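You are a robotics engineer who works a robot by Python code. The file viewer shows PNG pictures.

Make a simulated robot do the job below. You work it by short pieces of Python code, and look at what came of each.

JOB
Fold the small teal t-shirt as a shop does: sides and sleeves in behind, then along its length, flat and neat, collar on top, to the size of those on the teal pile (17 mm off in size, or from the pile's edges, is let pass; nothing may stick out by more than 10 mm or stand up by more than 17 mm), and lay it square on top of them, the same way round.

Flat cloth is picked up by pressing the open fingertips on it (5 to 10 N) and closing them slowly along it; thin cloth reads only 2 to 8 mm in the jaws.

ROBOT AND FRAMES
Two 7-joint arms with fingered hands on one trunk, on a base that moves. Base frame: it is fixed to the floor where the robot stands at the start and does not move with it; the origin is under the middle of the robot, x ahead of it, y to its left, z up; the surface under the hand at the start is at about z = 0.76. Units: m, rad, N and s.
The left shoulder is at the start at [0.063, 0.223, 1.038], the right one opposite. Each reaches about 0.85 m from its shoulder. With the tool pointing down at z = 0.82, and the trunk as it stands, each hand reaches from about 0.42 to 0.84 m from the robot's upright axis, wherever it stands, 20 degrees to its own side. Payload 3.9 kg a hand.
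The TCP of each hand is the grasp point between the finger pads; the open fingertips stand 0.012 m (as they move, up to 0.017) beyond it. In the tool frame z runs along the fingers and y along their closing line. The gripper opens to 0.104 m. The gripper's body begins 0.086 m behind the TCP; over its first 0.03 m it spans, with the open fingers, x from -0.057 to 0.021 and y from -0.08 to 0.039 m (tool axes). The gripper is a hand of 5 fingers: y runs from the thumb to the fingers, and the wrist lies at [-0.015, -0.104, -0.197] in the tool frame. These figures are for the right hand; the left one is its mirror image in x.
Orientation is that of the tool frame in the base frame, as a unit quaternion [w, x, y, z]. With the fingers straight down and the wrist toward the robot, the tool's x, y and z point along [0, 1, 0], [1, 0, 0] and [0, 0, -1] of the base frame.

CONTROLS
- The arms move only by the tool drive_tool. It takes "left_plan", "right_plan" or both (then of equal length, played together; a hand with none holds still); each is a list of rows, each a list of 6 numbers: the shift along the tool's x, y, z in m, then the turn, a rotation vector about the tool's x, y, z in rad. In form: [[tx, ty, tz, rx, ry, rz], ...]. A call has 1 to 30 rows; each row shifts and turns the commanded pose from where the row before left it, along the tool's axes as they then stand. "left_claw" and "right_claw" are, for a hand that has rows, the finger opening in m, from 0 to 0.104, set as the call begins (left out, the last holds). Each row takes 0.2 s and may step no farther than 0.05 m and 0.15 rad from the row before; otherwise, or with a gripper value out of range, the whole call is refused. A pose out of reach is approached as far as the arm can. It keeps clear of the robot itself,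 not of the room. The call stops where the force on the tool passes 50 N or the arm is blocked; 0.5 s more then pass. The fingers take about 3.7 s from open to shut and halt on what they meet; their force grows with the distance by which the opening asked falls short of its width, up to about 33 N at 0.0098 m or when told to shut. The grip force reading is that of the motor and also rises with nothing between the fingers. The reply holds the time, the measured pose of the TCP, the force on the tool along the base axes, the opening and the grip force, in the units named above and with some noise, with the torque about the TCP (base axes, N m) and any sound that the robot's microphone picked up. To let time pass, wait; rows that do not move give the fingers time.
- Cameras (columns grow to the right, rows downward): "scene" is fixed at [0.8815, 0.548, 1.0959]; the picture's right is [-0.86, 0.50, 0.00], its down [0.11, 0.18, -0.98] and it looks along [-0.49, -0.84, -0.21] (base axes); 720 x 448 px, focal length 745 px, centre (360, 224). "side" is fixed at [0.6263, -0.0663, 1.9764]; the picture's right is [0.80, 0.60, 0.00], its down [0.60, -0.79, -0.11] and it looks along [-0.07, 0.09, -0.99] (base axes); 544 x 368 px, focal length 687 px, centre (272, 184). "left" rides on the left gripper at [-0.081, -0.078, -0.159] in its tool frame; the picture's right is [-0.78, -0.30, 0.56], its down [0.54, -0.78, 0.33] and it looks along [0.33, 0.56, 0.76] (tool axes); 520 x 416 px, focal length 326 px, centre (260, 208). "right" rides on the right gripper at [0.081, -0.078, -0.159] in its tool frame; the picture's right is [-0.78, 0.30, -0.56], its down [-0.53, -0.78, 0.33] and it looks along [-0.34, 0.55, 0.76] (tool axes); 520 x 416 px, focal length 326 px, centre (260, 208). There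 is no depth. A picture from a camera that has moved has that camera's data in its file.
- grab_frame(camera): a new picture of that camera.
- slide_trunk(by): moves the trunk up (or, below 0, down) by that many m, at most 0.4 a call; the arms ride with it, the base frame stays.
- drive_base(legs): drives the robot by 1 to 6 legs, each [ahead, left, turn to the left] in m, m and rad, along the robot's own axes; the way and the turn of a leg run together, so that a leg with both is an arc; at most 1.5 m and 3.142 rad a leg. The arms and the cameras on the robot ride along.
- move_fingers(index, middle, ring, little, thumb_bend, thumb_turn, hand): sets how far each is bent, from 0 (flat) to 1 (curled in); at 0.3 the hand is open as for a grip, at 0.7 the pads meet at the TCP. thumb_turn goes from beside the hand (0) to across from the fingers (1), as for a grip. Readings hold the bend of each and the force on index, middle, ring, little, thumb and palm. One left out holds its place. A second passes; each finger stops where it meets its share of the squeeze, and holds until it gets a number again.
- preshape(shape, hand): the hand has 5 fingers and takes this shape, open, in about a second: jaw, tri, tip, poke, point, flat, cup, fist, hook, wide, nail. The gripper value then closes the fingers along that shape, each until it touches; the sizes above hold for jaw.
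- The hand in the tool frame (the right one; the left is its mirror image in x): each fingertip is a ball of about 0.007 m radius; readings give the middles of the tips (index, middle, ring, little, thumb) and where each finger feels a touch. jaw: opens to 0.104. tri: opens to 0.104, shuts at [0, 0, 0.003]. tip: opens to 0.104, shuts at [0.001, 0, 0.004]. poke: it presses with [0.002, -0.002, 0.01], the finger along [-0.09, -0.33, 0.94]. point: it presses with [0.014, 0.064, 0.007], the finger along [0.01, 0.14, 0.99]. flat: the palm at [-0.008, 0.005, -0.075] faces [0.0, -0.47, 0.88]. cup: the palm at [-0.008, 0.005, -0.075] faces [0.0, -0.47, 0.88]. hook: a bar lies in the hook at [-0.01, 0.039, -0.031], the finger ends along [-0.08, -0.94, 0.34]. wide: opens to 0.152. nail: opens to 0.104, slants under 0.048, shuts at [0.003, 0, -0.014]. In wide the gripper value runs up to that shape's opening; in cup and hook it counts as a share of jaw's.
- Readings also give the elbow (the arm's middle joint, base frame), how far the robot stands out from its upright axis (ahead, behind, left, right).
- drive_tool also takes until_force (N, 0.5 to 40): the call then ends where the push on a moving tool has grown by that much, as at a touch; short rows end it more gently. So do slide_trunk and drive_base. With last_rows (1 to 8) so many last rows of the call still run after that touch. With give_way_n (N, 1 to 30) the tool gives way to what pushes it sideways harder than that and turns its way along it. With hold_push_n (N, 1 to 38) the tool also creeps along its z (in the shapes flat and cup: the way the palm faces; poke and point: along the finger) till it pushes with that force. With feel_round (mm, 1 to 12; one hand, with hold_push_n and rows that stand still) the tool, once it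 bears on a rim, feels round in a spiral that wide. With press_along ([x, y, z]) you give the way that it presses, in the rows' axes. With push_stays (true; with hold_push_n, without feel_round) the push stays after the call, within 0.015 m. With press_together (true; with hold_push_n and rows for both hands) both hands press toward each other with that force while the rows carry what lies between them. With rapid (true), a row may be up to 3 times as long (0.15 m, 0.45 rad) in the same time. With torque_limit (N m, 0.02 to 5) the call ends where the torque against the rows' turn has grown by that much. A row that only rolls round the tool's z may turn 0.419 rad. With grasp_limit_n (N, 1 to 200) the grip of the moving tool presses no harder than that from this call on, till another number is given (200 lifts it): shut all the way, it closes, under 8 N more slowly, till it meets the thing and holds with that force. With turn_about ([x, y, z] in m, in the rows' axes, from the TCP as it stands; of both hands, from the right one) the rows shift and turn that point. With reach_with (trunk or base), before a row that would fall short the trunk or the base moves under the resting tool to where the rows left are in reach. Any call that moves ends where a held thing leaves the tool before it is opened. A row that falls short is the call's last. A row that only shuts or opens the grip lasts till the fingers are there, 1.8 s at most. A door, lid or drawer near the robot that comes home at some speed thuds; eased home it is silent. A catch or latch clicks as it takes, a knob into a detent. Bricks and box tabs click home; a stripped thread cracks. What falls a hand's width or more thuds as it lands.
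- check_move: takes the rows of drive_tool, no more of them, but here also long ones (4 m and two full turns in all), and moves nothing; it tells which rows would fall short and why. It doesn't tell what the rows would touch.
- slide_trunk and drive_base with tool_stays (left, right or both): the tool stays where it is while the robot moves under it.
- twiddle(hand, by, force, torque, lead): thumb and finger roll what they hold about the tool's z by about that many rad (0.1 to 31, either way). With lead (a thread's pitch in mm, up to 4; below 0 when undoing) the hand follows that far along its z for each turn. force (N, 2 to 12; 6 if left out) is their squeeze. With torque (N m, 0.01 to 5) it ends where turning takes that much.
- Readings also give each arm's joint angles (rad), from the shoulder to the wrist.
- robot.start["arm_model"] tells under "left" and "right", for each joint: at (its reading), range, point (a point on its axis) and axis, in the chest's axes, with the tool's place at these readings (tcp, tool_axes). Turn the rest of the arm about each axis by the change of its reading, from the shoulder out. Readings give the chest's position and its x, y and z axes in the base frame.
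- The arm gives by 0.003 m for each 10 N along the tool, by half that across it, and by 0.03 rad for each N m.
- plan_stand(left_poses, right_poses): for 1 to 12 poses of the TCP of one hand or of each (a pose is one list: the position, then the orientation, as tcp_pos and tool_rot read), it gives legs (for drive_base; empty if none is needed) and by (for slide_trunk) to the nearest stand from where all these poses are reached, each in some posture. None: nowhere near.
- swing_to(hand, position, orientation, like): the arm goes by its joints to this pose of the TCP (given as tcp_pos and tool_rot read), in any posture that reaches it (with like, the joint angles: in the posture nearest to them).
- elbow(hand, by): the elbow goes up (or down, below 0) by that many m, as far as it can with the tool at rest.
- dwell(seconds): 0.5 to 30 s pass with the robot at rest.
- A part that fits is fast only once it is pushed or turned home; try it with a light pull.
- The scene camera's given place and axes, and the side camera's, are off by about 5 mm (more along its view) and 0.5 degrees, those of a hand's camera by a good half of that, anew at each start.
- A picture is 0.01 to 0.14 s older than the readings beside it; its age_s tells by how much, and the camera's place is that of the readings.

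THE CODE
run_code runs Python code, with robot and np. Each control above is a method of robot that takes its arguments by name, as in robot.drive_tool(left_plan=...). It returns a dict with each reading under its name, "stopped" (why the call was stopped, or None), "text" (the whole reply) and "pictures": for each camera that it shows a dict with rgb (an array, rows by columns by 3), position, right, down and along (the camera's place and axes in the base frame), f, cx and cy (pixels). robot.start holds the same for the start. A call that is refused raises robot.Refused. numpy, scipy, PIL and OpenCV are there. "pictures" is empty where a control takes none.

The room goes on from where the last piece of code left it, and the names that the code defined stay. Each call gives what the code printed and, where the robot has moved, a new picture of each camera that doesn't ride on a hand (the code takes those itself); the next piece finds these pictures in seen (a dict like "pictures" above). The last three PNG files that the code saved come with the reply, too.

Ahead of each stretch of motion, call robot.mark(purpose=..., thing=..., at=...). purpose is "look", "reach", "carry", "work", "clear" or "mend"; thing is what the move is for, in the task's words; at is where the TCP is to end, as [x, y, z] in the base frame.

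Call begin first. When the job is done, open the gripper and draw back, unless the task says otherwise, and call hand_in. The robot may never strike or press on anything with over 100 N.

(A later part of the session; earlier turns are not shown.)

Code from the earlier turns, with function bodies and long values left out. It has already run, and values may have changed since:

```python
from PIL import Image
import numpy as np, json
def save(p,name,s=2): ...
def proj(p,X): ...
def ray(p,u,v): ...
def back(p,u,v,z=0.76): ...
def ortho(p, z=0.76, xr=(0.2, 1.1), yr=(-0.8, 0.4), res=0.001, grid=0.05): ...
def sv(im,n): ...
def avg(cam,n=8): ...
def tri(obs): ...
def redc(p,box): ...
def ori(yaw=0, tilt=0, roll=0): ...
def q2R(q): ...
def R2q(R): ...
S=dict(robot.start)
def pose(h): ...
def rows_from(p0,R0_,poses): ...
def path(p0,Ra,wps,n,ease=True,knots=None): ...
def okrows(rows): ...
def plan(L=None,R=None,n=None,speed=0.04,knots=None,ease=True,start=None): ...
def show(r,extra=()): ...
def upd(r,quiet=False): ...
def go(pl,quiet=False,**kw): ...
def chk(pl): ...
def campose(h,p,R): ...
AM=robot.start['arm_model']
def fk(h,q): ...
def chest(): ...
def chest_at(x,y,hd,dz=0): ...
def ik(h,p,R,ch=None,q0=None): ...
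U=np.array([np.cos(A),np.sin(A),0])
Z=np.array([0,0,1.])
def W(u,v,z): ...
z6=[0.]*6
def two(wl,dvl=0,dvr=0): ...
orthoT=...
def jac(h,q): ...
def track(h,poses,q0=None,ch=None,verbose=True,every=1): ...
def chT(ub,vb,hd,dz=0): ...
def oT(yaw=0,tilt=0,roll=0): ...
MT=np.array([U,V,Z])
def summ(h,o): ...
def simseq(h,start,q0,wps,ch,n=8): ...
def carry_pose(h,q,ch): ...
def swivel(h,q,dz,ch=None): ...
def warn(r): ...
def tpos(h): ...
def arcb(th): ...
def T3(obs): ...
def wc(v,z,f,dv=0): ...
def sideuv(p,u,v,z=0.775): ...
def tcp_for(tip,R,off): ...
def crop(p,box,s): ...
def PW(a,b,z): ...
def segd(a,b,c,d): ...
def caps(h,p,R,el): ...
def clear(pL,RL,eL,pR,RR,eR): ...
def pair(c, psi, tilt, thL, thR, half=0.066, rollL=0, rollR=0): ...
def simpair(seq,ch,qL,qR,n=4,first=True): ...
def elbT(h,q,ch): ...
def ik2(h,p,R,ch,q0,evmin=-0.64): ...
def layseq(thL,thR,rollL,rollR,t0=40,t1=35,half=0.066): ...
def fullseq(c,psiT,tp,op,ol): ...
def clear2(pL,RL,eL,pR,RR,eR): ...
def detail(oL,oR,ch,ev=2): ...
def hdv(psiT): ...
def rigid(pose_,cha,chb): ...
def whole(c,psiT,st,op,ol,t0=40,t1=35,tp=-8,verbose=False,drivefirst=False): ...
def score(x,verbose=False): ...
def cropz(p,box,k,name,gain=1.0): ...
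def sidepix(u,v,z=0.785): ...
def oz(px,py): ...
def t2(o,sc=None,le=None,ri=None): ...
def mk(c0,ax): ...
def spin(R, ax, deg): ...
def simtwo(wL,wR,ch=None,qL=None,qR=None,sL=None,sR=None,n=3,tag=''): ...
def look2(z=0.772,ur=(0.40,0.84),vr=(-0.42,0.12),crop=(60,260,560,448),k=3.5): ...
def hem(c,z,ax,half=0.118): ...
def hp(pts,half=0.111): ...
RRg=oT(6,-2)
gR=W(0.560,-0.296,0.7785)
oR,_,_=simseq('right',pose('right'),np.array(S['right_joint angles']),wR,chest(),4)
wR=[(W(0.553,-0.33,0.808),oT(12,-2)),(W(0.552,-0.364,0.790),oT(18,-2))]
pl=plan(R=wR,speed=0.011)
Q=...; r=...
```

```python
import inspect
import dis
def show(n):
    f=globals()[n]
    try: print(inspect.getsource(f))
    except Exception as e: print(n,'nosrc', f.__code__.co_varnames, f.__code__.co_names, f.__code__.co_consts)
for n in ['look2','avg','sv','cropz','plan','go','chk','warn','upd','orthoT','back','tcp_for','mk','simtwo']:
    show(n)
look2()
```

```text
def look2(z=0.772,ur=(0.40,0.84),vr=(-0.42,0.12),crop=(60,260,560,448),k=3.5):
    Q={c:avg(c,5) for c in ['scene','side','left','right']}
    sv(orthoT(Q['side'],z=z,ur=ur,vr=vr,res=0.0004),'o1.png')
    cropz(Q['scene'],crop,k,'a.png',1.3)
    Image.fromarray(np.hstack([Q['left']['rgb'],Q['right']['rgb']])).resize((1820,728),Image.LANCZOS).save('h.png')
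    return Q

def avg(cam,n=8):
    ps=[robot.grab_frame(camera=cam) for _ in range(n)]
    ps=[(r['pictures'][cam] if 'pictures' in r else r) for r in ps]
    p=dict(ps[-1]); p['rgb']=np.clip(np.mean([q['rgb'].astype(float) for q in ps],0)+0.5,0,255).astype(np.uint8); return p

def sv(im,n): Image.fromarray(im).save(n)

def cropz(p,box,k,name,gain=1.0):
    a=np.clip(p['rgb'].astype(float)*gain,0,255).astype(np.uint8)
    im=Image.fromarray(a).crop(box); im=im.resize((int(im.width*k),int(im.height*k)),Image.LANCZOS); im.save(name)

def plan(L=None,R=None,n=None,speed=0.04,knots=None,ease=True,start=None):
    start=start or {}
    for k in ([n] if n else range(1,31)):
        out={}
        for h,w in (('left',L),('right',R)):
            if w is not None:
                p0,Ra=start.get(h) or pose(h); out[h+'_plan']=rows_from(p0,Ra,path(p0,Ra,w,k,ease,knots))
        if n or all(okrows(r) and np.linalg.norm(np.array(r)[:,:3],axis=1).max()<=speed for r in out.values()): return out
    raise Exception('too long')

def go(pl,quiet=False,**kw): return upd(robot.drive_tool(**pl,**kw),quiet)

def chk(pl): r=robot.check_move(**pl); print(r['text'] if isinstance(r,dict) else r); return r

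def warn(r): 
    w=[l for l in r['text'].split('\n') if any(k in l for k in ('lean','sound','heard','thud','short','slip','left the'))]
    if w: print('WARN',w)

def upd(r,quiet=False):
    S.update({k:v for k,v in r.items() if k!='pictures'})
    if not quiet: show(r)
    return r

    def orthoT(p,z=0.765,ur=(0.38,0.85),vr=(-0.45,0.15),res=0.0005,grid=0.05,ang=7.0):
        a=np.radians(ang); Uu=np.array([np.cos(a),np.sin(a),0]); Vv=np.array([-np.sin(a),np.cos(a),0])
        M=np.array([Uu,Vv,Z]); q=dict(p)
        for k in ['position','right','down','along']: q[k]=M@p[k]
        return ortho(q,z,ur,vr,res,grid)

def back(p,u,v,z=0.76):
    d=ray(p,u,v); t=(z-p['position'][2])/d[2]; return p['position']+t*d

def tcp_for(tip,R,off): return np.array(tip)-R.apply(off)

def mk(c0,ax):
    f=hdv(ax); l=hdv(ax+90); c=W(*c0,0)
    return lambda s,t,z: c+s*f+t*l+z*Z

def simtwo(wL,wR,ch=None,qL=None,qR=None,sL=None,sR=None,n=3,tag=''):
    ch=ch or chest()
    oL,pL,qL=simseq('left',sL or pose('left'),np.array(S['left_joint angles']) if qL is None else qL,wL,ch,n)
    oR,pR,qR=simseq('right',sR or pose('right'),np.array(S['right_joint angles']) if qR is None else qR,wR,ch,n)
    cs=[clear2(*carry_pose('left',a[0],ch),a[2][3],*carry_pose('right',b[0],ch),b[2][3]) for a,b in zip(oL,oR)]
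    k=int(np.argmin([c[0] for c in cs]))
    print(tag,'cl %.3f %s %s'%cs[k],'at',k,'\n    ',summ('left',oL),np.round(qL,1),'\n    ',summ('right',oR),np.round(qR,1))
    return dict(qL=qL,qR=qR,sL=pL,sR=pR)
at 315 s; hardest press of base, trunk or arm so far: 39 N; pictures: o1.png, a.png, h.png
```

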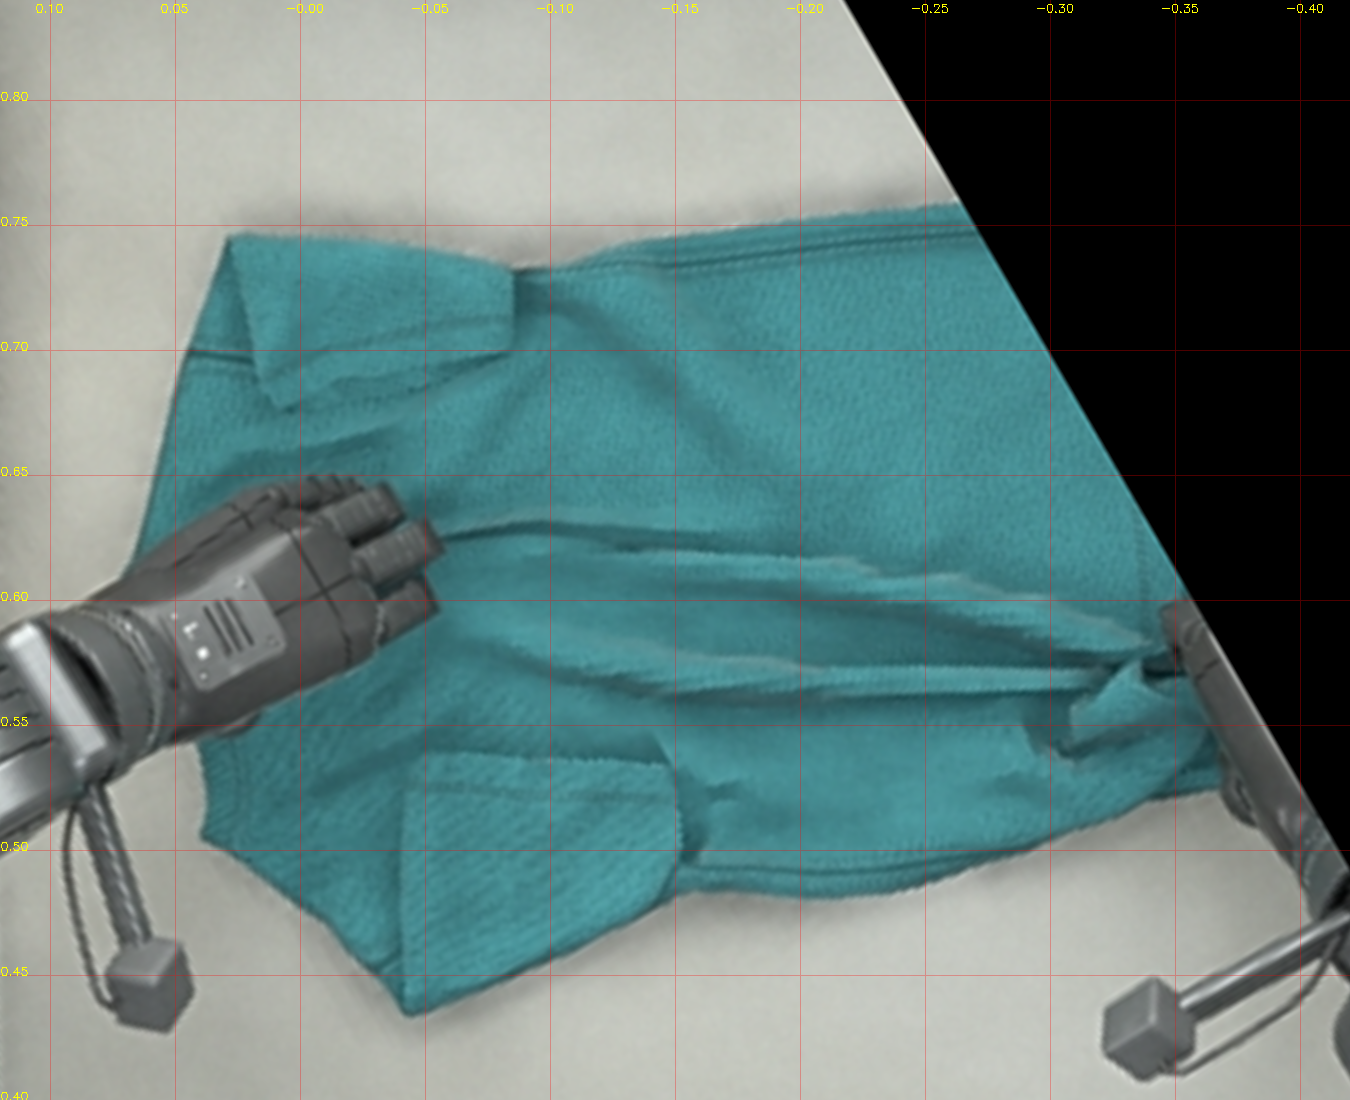

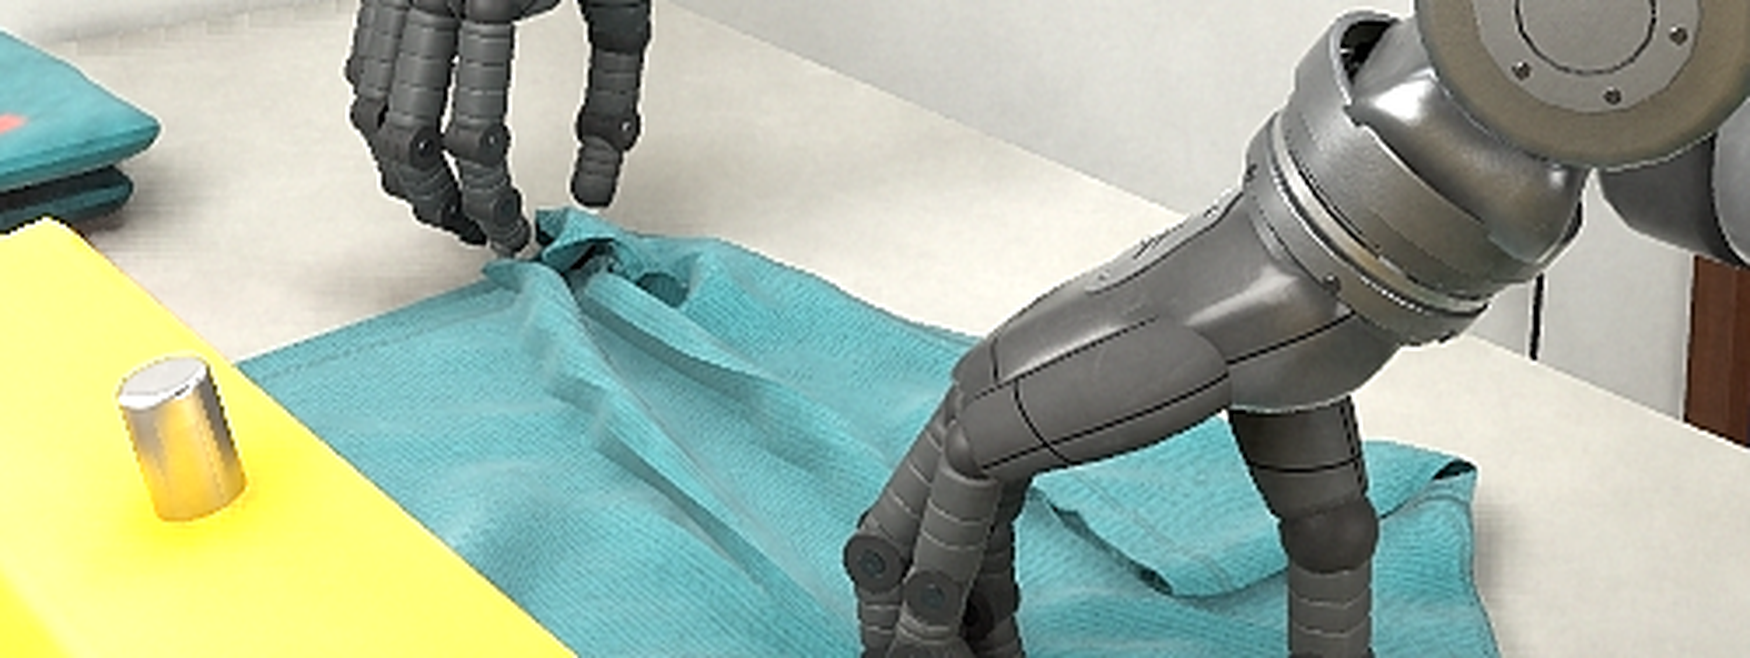

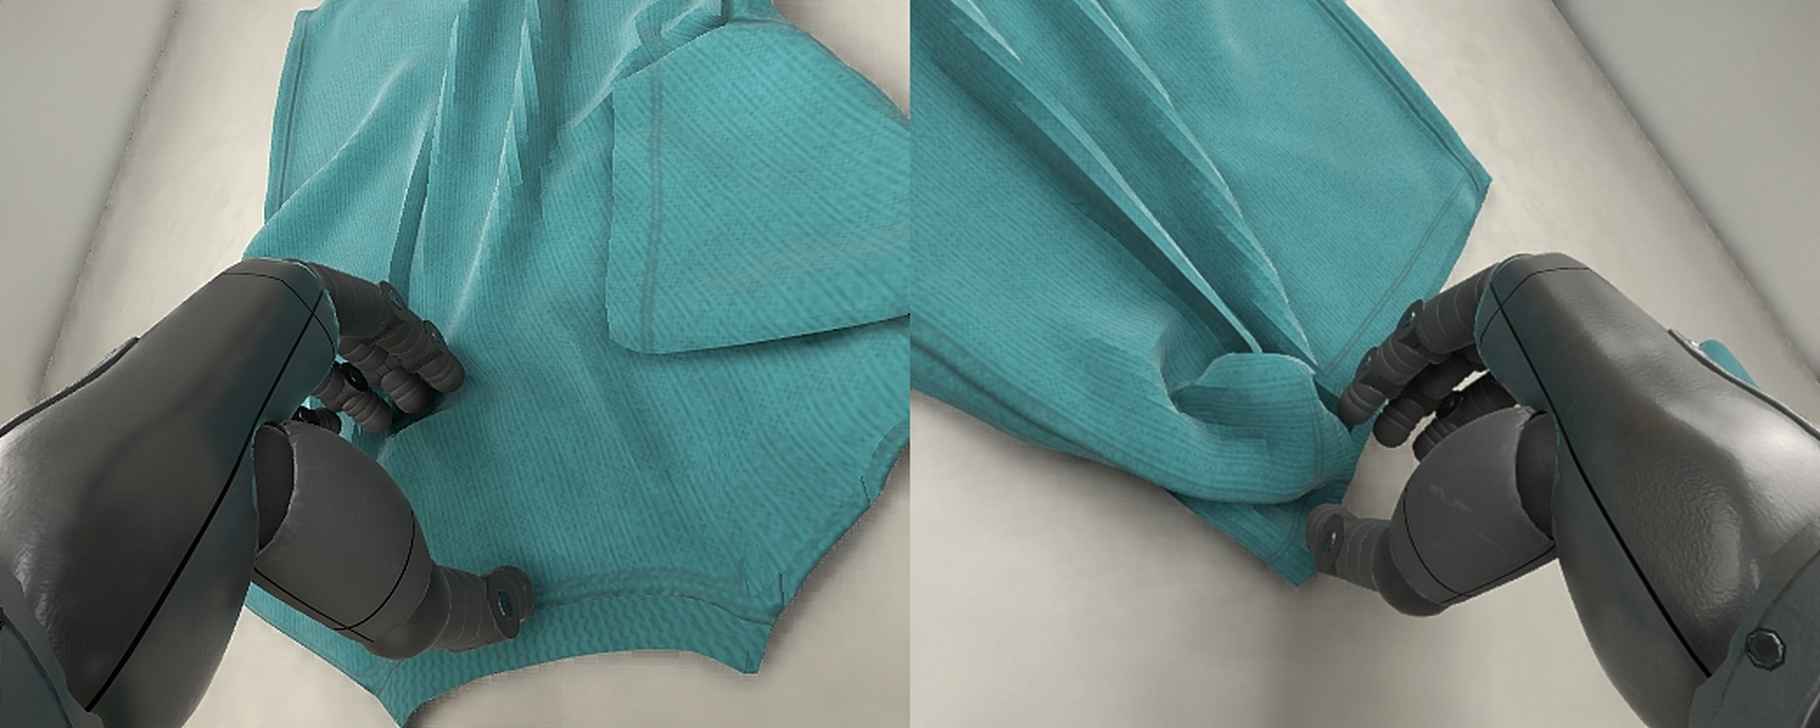

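```python
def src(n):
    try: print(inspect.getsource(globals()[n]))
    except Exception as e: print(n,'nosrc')
def show(r):
    out=['t %.1f stopped %s'%(r.get('time',0),r.get('stopped'))]
    for h in ('left','right'):
        if h+'_tcp_pos' in r:
            out.append('%s T%s F%s gap %.4f grip %.1f elbowT %s'%(h[0].upper(),np.round(MT@np.array(r[h+'_tcp_pos']),4),np.round(r[h+'_wrist_force'],1),r[h+'_finger_gap'],r[h+'_gripper_force'],np.round(MT@np.array(r[h+'_elbow']),2)))
    print('\n'.join(out)); warn(r)
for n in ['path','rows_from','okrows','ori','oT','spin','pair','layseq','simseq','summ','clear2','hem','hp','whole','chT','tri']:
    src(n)
Q={c:avg(c,10) for c in ['scene','side','left','right']}
cropz(Q['right'],(60,140,320,360),5,'a.png',1.3)
cropz(Q['scene'],(170,290,330,390),9,'b.png',1.2)
print(S['right_fingertips'], S['left_fingertips'])
```

```text
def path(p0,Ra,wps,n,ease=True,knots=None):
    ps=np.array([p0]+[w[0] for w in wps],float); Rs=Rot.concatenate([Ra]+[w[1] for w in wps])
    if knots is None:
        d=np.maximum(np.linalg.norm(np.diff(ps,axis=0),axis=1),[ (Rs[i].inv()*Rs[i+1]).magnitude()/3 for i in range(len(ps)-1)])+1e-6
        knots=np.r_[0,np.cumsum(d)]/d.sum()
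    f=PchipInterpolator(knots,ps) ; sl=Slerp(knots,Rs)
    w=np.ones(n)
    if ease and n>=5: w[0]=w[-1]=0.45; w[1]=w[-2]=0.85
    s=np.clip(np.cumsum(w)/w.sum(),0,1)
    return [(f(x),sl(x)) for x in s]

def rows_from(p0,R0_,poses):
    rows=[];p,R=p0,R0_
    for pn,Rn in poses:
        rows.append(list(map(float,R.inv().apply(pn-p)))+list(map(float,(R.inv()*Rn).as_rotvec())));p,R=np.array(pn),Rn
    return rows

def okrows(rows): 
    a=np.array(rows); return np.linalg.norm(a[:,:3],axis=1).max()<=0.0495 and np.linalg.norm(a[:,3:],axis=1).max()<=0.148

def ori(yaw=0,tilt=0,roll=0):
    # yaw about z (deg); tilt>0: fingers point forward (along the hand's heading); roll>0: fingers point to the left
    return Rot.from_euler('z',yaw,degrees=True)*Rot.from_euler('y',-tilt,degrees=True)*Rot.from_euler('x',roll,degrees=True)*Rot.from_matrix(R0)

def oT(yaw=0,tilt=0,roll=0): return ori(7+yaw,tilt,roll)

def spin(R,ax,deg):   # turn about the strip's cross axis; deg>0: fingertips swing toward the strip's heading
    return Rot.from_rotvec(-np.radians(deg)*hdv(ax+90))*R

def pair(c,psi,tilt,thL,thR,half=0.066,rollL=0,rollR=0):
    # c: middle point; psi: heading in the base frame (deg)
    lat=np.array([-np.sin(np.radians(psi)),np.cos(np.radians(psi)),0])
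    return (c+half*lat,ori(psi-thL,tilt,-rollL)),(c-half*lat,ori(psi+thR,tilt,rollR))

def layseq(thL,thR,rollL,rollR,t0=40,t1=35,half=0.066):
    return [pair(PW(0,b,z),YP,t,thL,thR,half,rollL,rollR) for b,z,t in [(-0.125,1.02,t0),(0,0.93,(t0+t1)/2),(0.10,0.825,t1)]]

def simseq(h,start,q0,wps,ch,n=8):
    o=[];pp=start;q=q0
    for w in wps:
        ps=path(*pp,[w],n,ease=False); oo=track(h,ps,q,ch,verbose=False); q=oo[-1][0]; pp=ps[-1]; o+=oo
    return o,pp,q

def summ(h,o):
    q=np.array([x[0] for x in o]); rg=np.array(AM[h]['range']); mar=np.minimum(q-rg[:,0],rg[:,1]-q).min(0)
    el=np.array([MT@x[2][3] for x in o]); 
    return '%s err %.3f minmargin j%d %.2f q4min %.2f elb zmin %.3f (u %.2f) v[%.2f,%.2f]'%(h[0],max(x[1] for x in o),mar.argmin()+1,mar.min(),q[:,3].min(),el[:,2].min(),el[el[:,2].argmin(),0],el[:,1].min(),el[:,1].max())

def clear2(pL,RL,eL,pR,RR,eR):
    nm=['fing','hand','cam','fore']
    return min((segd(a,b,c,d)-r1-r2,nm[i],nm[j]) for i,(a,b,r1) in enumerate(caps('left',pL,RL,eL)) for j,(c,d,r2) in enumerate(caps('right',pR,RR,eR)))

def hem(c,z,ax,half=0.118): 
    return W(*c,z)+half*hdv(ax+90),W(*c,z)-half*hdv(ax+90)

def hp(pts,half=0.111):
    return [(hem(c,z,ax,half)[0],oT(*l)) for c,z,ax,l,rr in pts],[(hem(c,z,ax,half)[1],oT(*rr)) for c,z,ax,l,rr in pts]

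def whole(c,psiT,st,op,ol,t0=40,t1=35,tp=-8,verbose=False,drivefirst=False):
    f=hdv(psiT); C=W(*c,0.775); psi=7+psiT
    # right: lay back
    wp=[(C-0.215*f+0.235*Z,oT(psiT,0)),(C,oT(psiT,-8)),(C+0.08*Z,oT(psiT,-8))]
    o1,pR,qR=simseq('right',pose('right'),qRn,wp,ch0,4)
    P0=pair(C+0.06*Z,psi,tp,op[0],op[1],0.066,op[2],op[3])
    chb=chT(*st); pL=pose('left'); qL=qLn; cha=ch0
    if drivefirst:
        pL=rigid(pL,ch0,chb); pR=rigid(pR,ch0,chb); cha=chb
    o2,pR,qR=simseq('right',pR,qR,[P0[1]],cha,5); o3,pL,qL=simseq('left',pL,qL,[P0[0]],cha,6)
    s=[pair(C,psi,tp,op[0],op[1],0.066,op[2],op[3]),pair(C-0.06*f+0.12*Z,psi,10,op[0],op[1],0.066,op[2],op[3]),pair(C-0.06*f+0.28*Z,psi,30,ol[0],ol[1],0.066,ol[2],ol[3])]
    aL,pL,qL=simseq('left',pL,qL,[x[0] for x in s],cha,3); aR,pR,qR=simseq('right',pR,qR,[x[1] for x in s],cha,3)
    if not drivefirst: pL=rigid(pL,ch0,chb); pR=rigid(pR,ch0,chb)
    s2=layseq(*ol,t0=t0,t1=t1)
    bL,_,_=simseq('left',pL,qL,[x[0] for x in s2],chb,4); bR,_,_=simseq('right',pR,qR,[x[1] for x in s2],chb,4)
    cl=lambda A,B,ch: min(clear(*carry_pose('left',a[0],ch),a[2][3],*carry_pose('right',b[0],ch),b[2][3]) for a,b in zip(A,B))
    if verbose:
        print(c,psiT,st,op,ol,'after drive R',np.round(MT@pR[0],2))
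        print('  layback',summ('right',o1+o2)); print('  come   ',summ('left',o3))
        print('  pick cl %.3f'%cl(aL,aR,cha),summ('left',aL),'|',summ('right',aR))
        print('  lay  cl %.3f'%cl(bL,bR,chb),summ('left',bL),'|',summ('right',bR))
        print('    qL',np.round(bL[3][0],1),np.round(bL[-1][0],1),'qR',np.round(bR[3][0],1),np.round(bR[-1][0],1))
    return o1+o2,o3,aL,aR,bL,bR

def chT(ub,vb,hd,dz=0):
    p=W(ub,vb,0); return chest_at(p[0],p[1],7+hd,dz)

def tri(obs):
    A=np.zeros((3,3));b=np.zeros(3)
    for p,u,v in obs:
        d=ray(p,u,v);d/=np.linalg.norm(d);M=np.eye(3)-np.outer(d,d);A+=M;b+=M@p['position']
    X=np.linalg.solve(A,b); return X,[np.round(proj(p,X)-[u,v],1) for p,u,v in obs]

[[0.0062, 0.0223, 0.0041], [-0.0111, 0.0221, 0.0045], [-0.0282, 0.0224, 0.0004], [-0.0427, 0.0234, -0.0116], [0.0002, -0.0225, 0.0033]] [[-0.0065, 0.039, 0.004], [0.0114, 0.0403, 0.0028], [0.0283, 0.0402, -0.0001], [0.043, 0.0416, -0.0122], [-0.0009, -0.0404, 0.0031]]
at 315 s; hardest press of base, trunk or arm so far: 39 N; pictures: a.png, b.png
```

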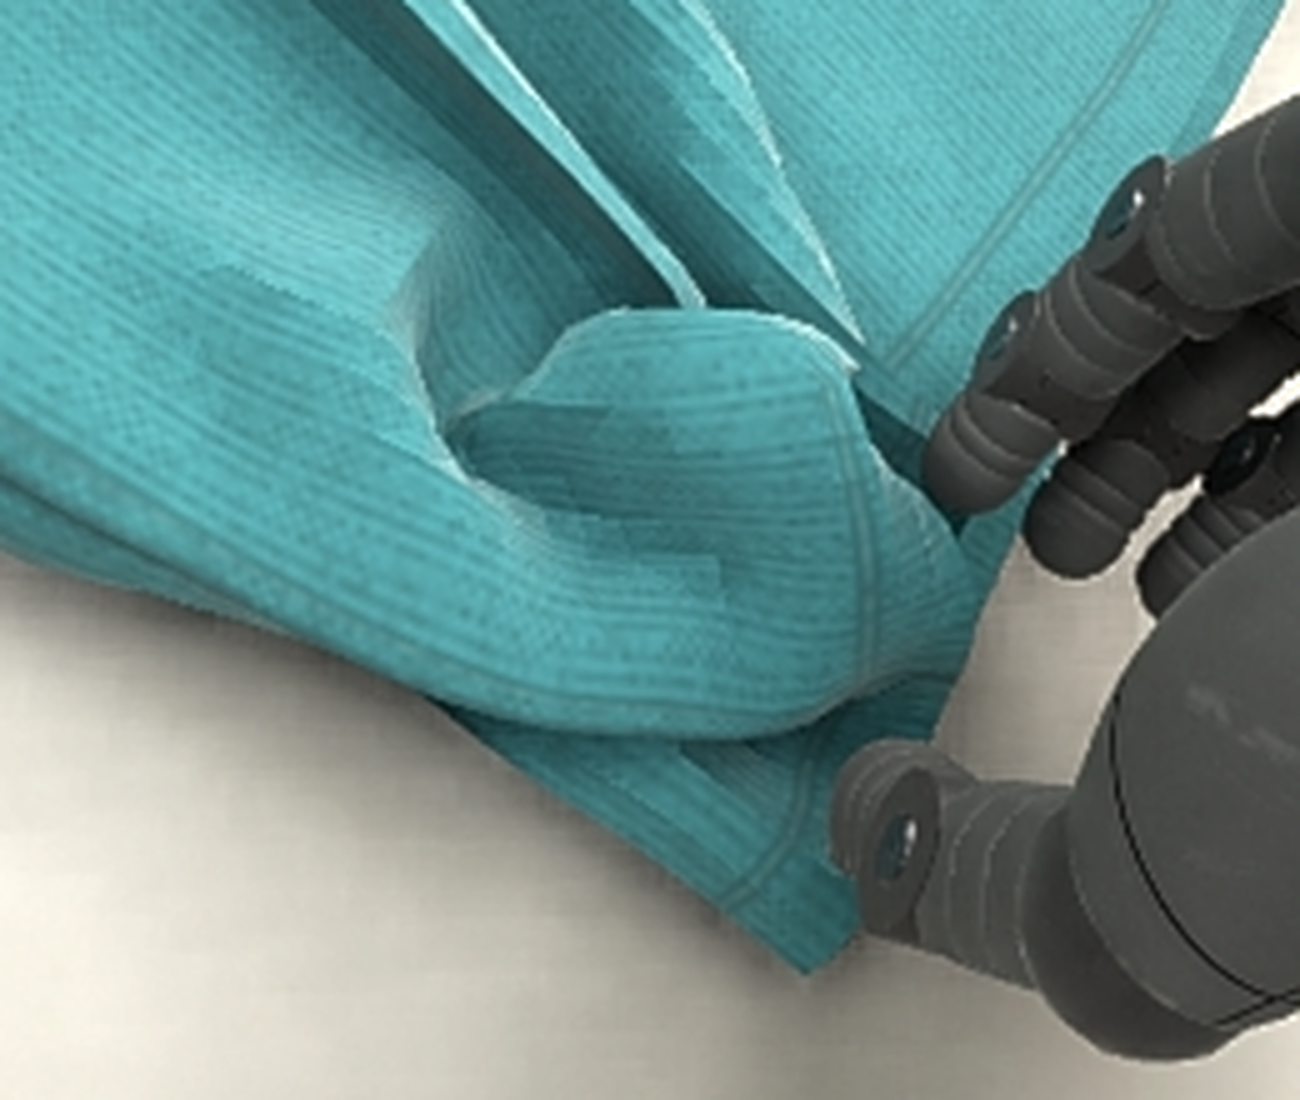

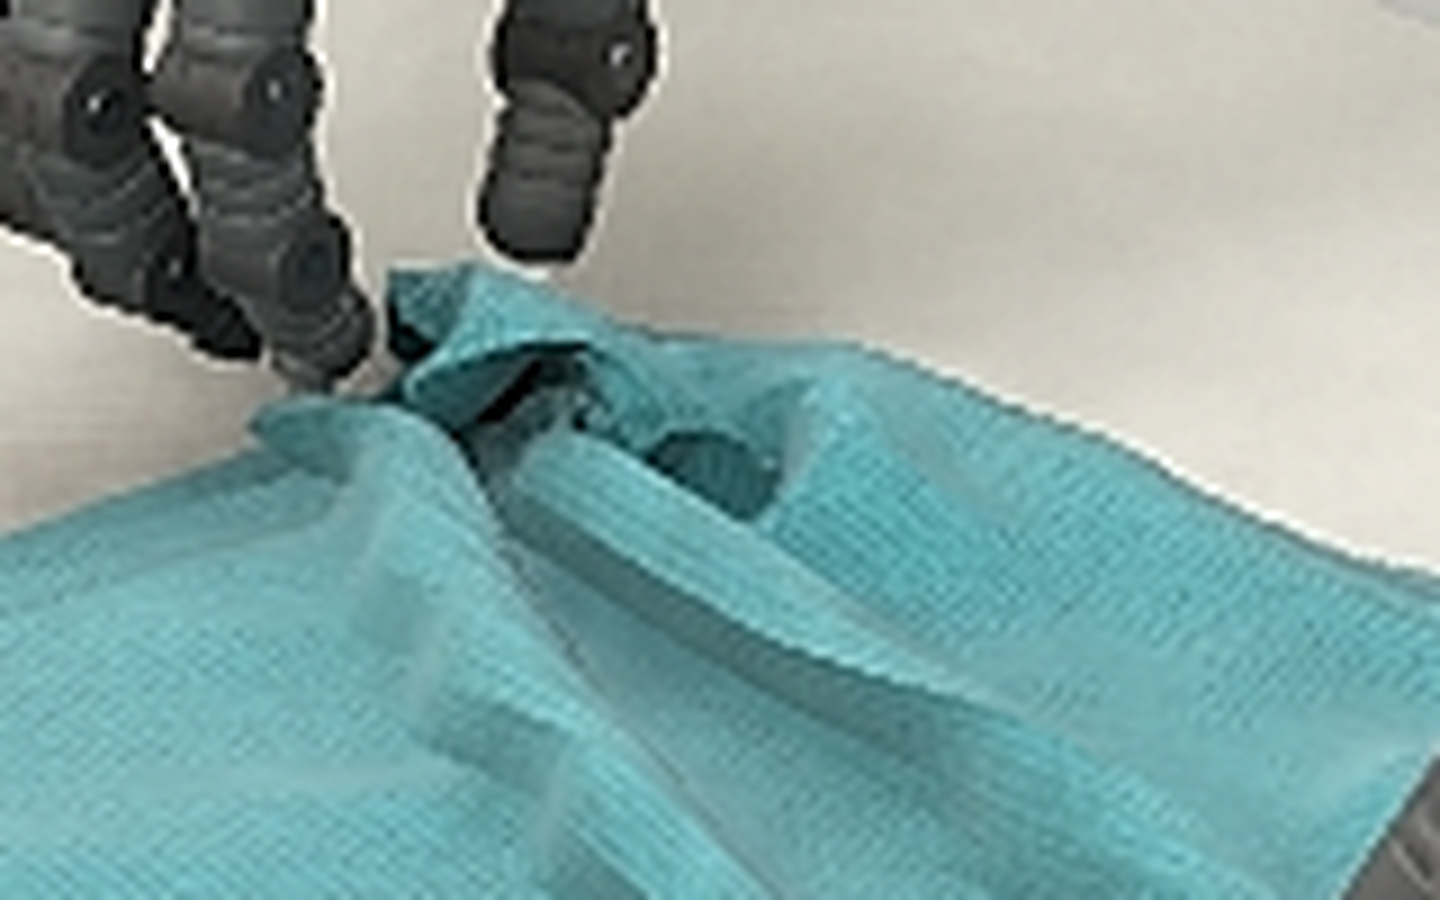

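```python
p0=robot.start['pictures']['side']
sv(orthoT(p0,z=0.764,ur=(0.30,0.95),vr=(-0.45,0.25),res=0.0006),'a.png')
sv(orthoT(Q['side'],z=0.766,ur=(0.30,0.95),vr=(-0.45,0.25),res=0.0006),'b.png')
sv(orthoT(Q['right'],z=0.766,ur=(0.40,0.84),vr=(-0.42,0.0),res=0.0005),'c.png')
print(np.round(S['left_joint angles'],2),np.round(S['right_joint angles'],2)); print(np.round(AM['left']['range'],2)); print(np.round(AM['right']['range'],2))
print(S['chest position'],S['chest axes'],S['trunk travel left (down, up)'],S['robot x, y, heading'])
```

```text
[ 1.46  0.96 -1.44  1.96  1.45 -0.89 -0.12] [ 1.88  1.18 -1.91  2.26  0.96 -0.97  0.97]
[[-1.15  2.97]
 [-0.4   2.57]
 [-2.57  2.57]
 [ 0.03  2.51]
 [-2.86  2.86]
 [-2.01  2.01]
 [-3.    3.  ]]
[[-1.15  2.97]
 [-0.4   2.57]
 [-2.57  2.57]
 [ 0.03  2.51]
 [-2.86  2.86]
 [-2.01  2.01]
 [-3.    3.  ]]
[0.142, -0.1244, 1.0487] [[0.9768, 0.1173, -0.1791], [-0.1191, 0.9929, 0.0004], [0.1778, 0.0209, 0.9838]] [-0.166, 0.226] [0.1234, -0.1247, 0.116]
at 315 s; hardest press of base, trunk or arm so far: 39 N; pictures: a.png, b.png, c.png
```

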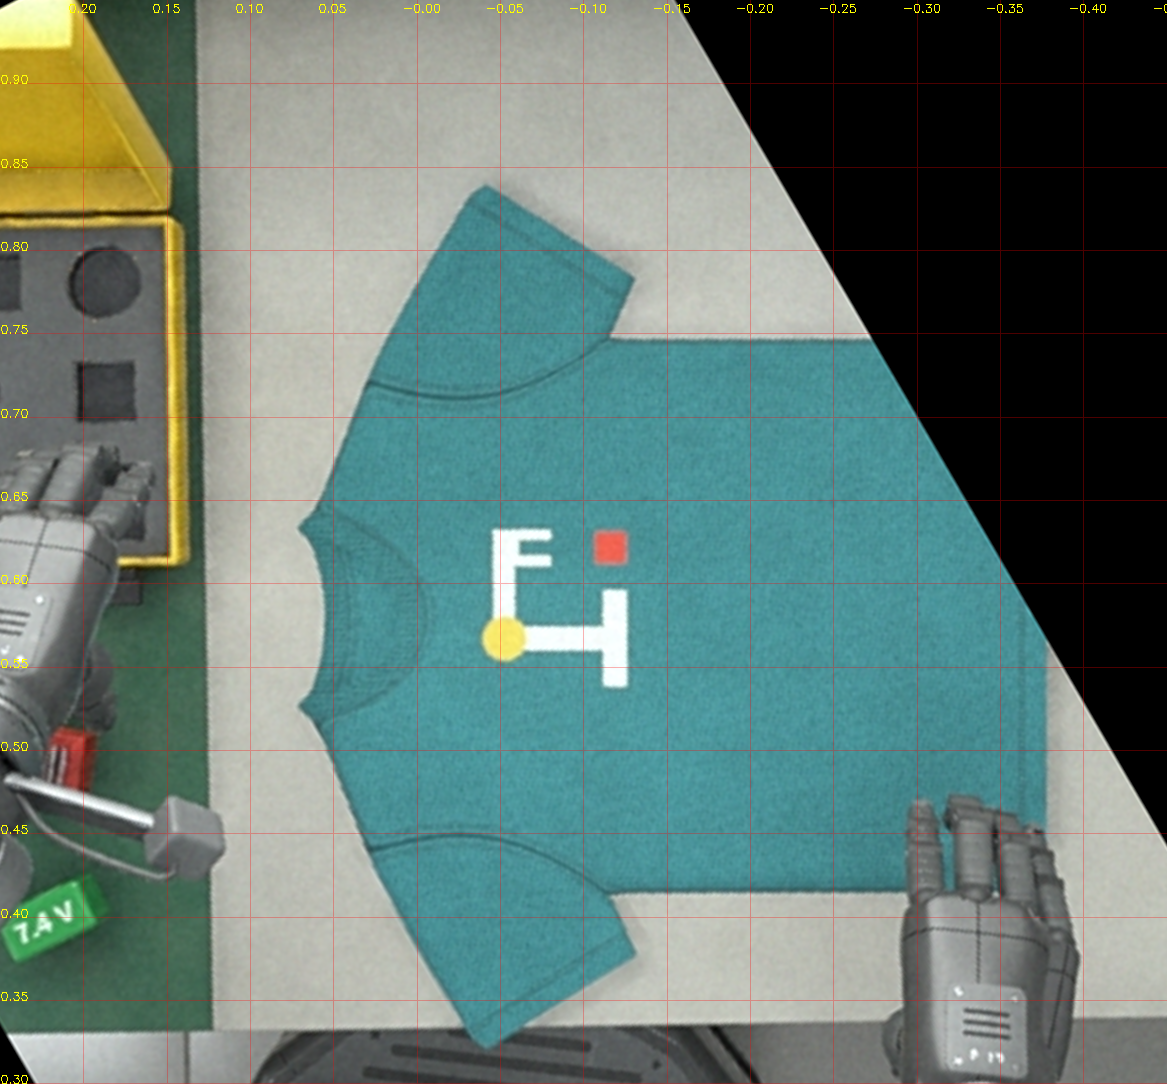

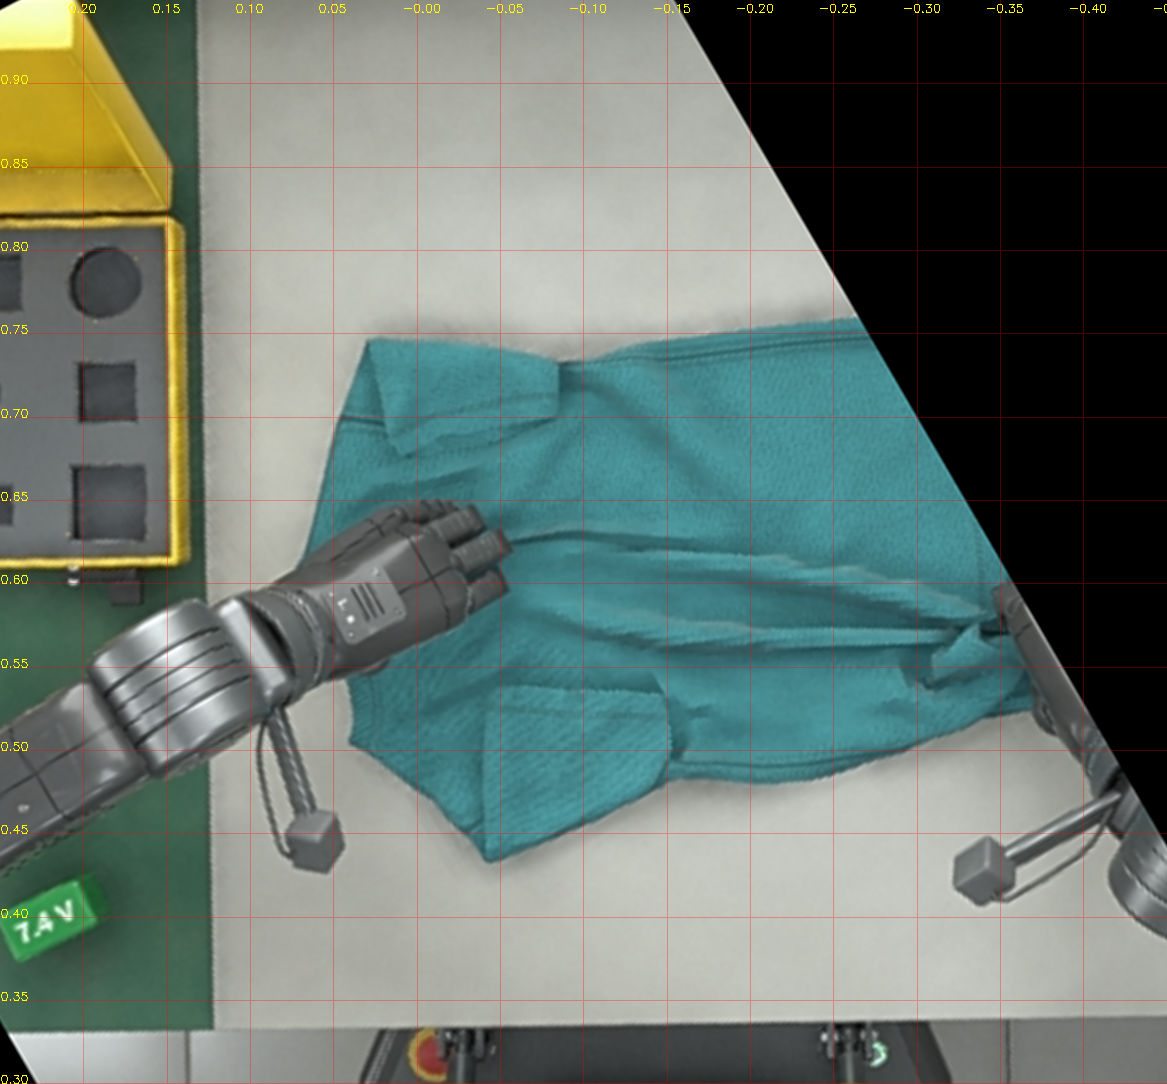

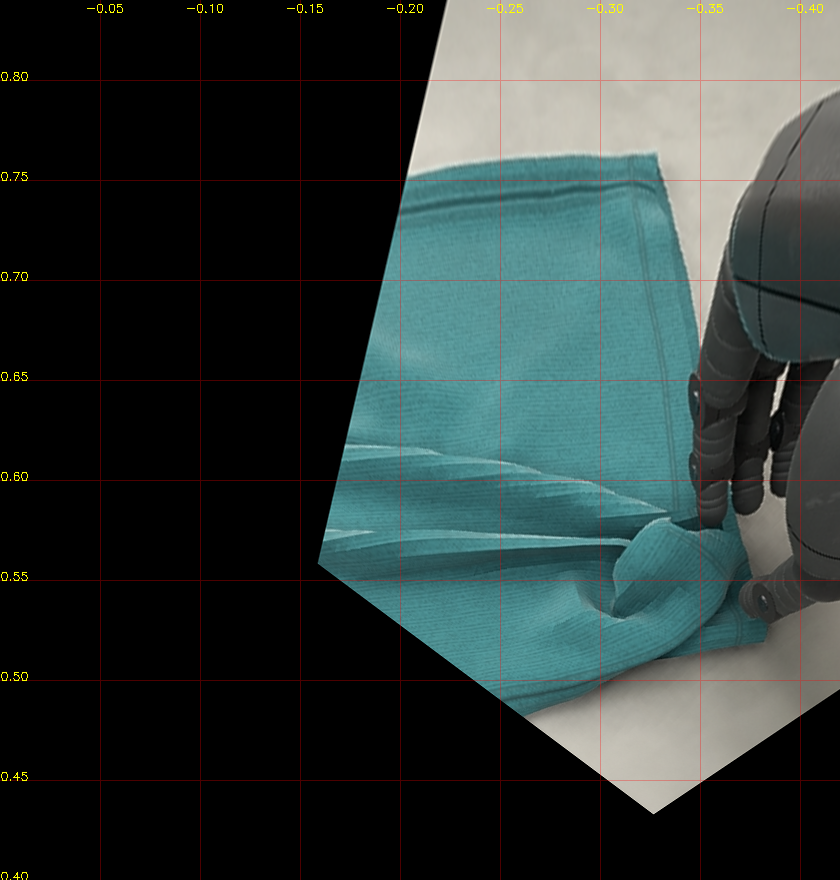

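```python
for yr in (70,80,90):
    wL=[(W(0.60,-0.03,0.83),oT(-66,2)),(W(0.718,-0.20,0.81),oT(-78,2)),(W(0.718,-0.20,0.775),oT(-78,2)),(W(0.745,-0.195,0.775),oT(-78,2))]
    wR=[(W(0.54,-0.35,0.83),oT(30,0)),(W(0.503,-0.222,0.81),oT(yr,0)),(W(0.503,-0.222,0.775),oT(yr,0)),(W(0.455,-0.23,0.775),oT(yr,0))]
    simtwo(wL,wR,tag='yr %d'%yr)
print(MT@np.array(S['left_elbow']),MT@np.array(S['right_elbow']))
```

```text
yr 70 cl 0.082 cam fing at 7 
     l err 0.000 minmargin j2 0.48 q4min 0.75 elb zmin 0.973 (u 0.48) v[0.09,0.33] [ 1.5  0.1 -1.3  0.7  1.8 -1.1 -0.8] 
     r err 0.000 minmargin j4 0.17 q4min 2.18 elb zmin 1.052 (u 0.37) v[-0.67,-0.60] [ 1.8  0.9 -1.9  2.3  1.2 -0.7  0.3]
yr 80 cl 0.082 cam fing at 5 
     l err 0.000 minmargin j2 0.48 q4min 0.75 elb zmin 0.973 (u 0.48) v[0.09,0.33] [ 1.5  0.1 -1.3  0.7  1.8 -1.1 -0.8] 
     r err 0.000 minmargin j4 0.23 q4min 2.11 elb zmin 1.057 (u 0.39) v[-0.67,-0.60] [ 1.9  0.9 -2.   2.3  1.4 -0.7 -0.1]
yr 90 cl 0.081 cam hand at 5 
     l err 0.000 minmargin j2 0.48 q4min 0.75 elb zmin 0.973 (u 0.48) v[0.09,0.33] [ 1.5  0.1 -1.3  0.7  1.8 -1.1 -0.8] 
     r err 0.000 minmargin j4 0.23 q4min 2.04 elb zmin 1.051 (u 0.40) v[-0.67,-0.59] [ 1.8  0.9 -1.9  2.2  1.7 -0.7 -0.4]
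[0.36194003 0.33841309 0.986     ] [ 0.30495179 -0.65907693  1.055     ]
at 315 s; hardest press of base, trunk or arm so far: 39 N; pictures: none, as the robot has not moved
```

```python
robot.mark(purpose='mend',thing='pleats in the teal t-shirt',at=list(map(float,W(0.503,-0.222,0.79))))
wL=[(W(0.585,-0.01,0.80),oT(-62,1)),(W(0.65,-0.10,0.825),oT(-70,2)),(W(0.718,-0.20,0.795),oT(-78,2))]
wR=[(W(0.552,-0.362,0.815),oT(20,-1)),(W(0.525,-0.29,0.83),oT(55,0)),(W(0.503,-0.222,0.797),oT(88,0))]
pl=plan(L=wL,R=wR,knots=[0,0.15,0.55,1],speed=0.03)
print(len(pl['left_plan']))
r=chk(pl)
if 'every row' in r['text']:
    r=go(pl,left_claw=0.10,right_claw=0.075)
    Q=look2()
```

```text
13
every row is in reach
left fingertips at the last pose, as now bent (base frame): [[0.744, -0.15, 0.787], [0.76, -0.144, 0.788], [0.776, -0.139, 0.791], [0.791, -0.134, 0.803], [0.724, -0.072, 0.786]]
right fingertips at the last pose, as now bent (base frame): [[0.518, -0.137, 0.792], [0.535, -0.136, 0.792], [0.552, -0.134, 0.796], [0.567, -0.131, 0.809], [0.528, -0.182, 0.794]]
t 317.6 stopped None
L T[ 0.7181 -0.1996  0.7899] F[-0.1  0.6 -0.4] gap 0.0959 grip 0.1 elbowT [0.49 0.12 0.98]
R T[ 0.503  -0.2225  0.7963] F[-0.1 -0.1  0.6] gap 0.0731 grip 0.0 elbowT [ 0.39 -0.6   1.06]
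at 318 s; hardest press of base, trunk or arm so far: 39 N; pictures: scene, side, o1.png, a.png, h.png
```

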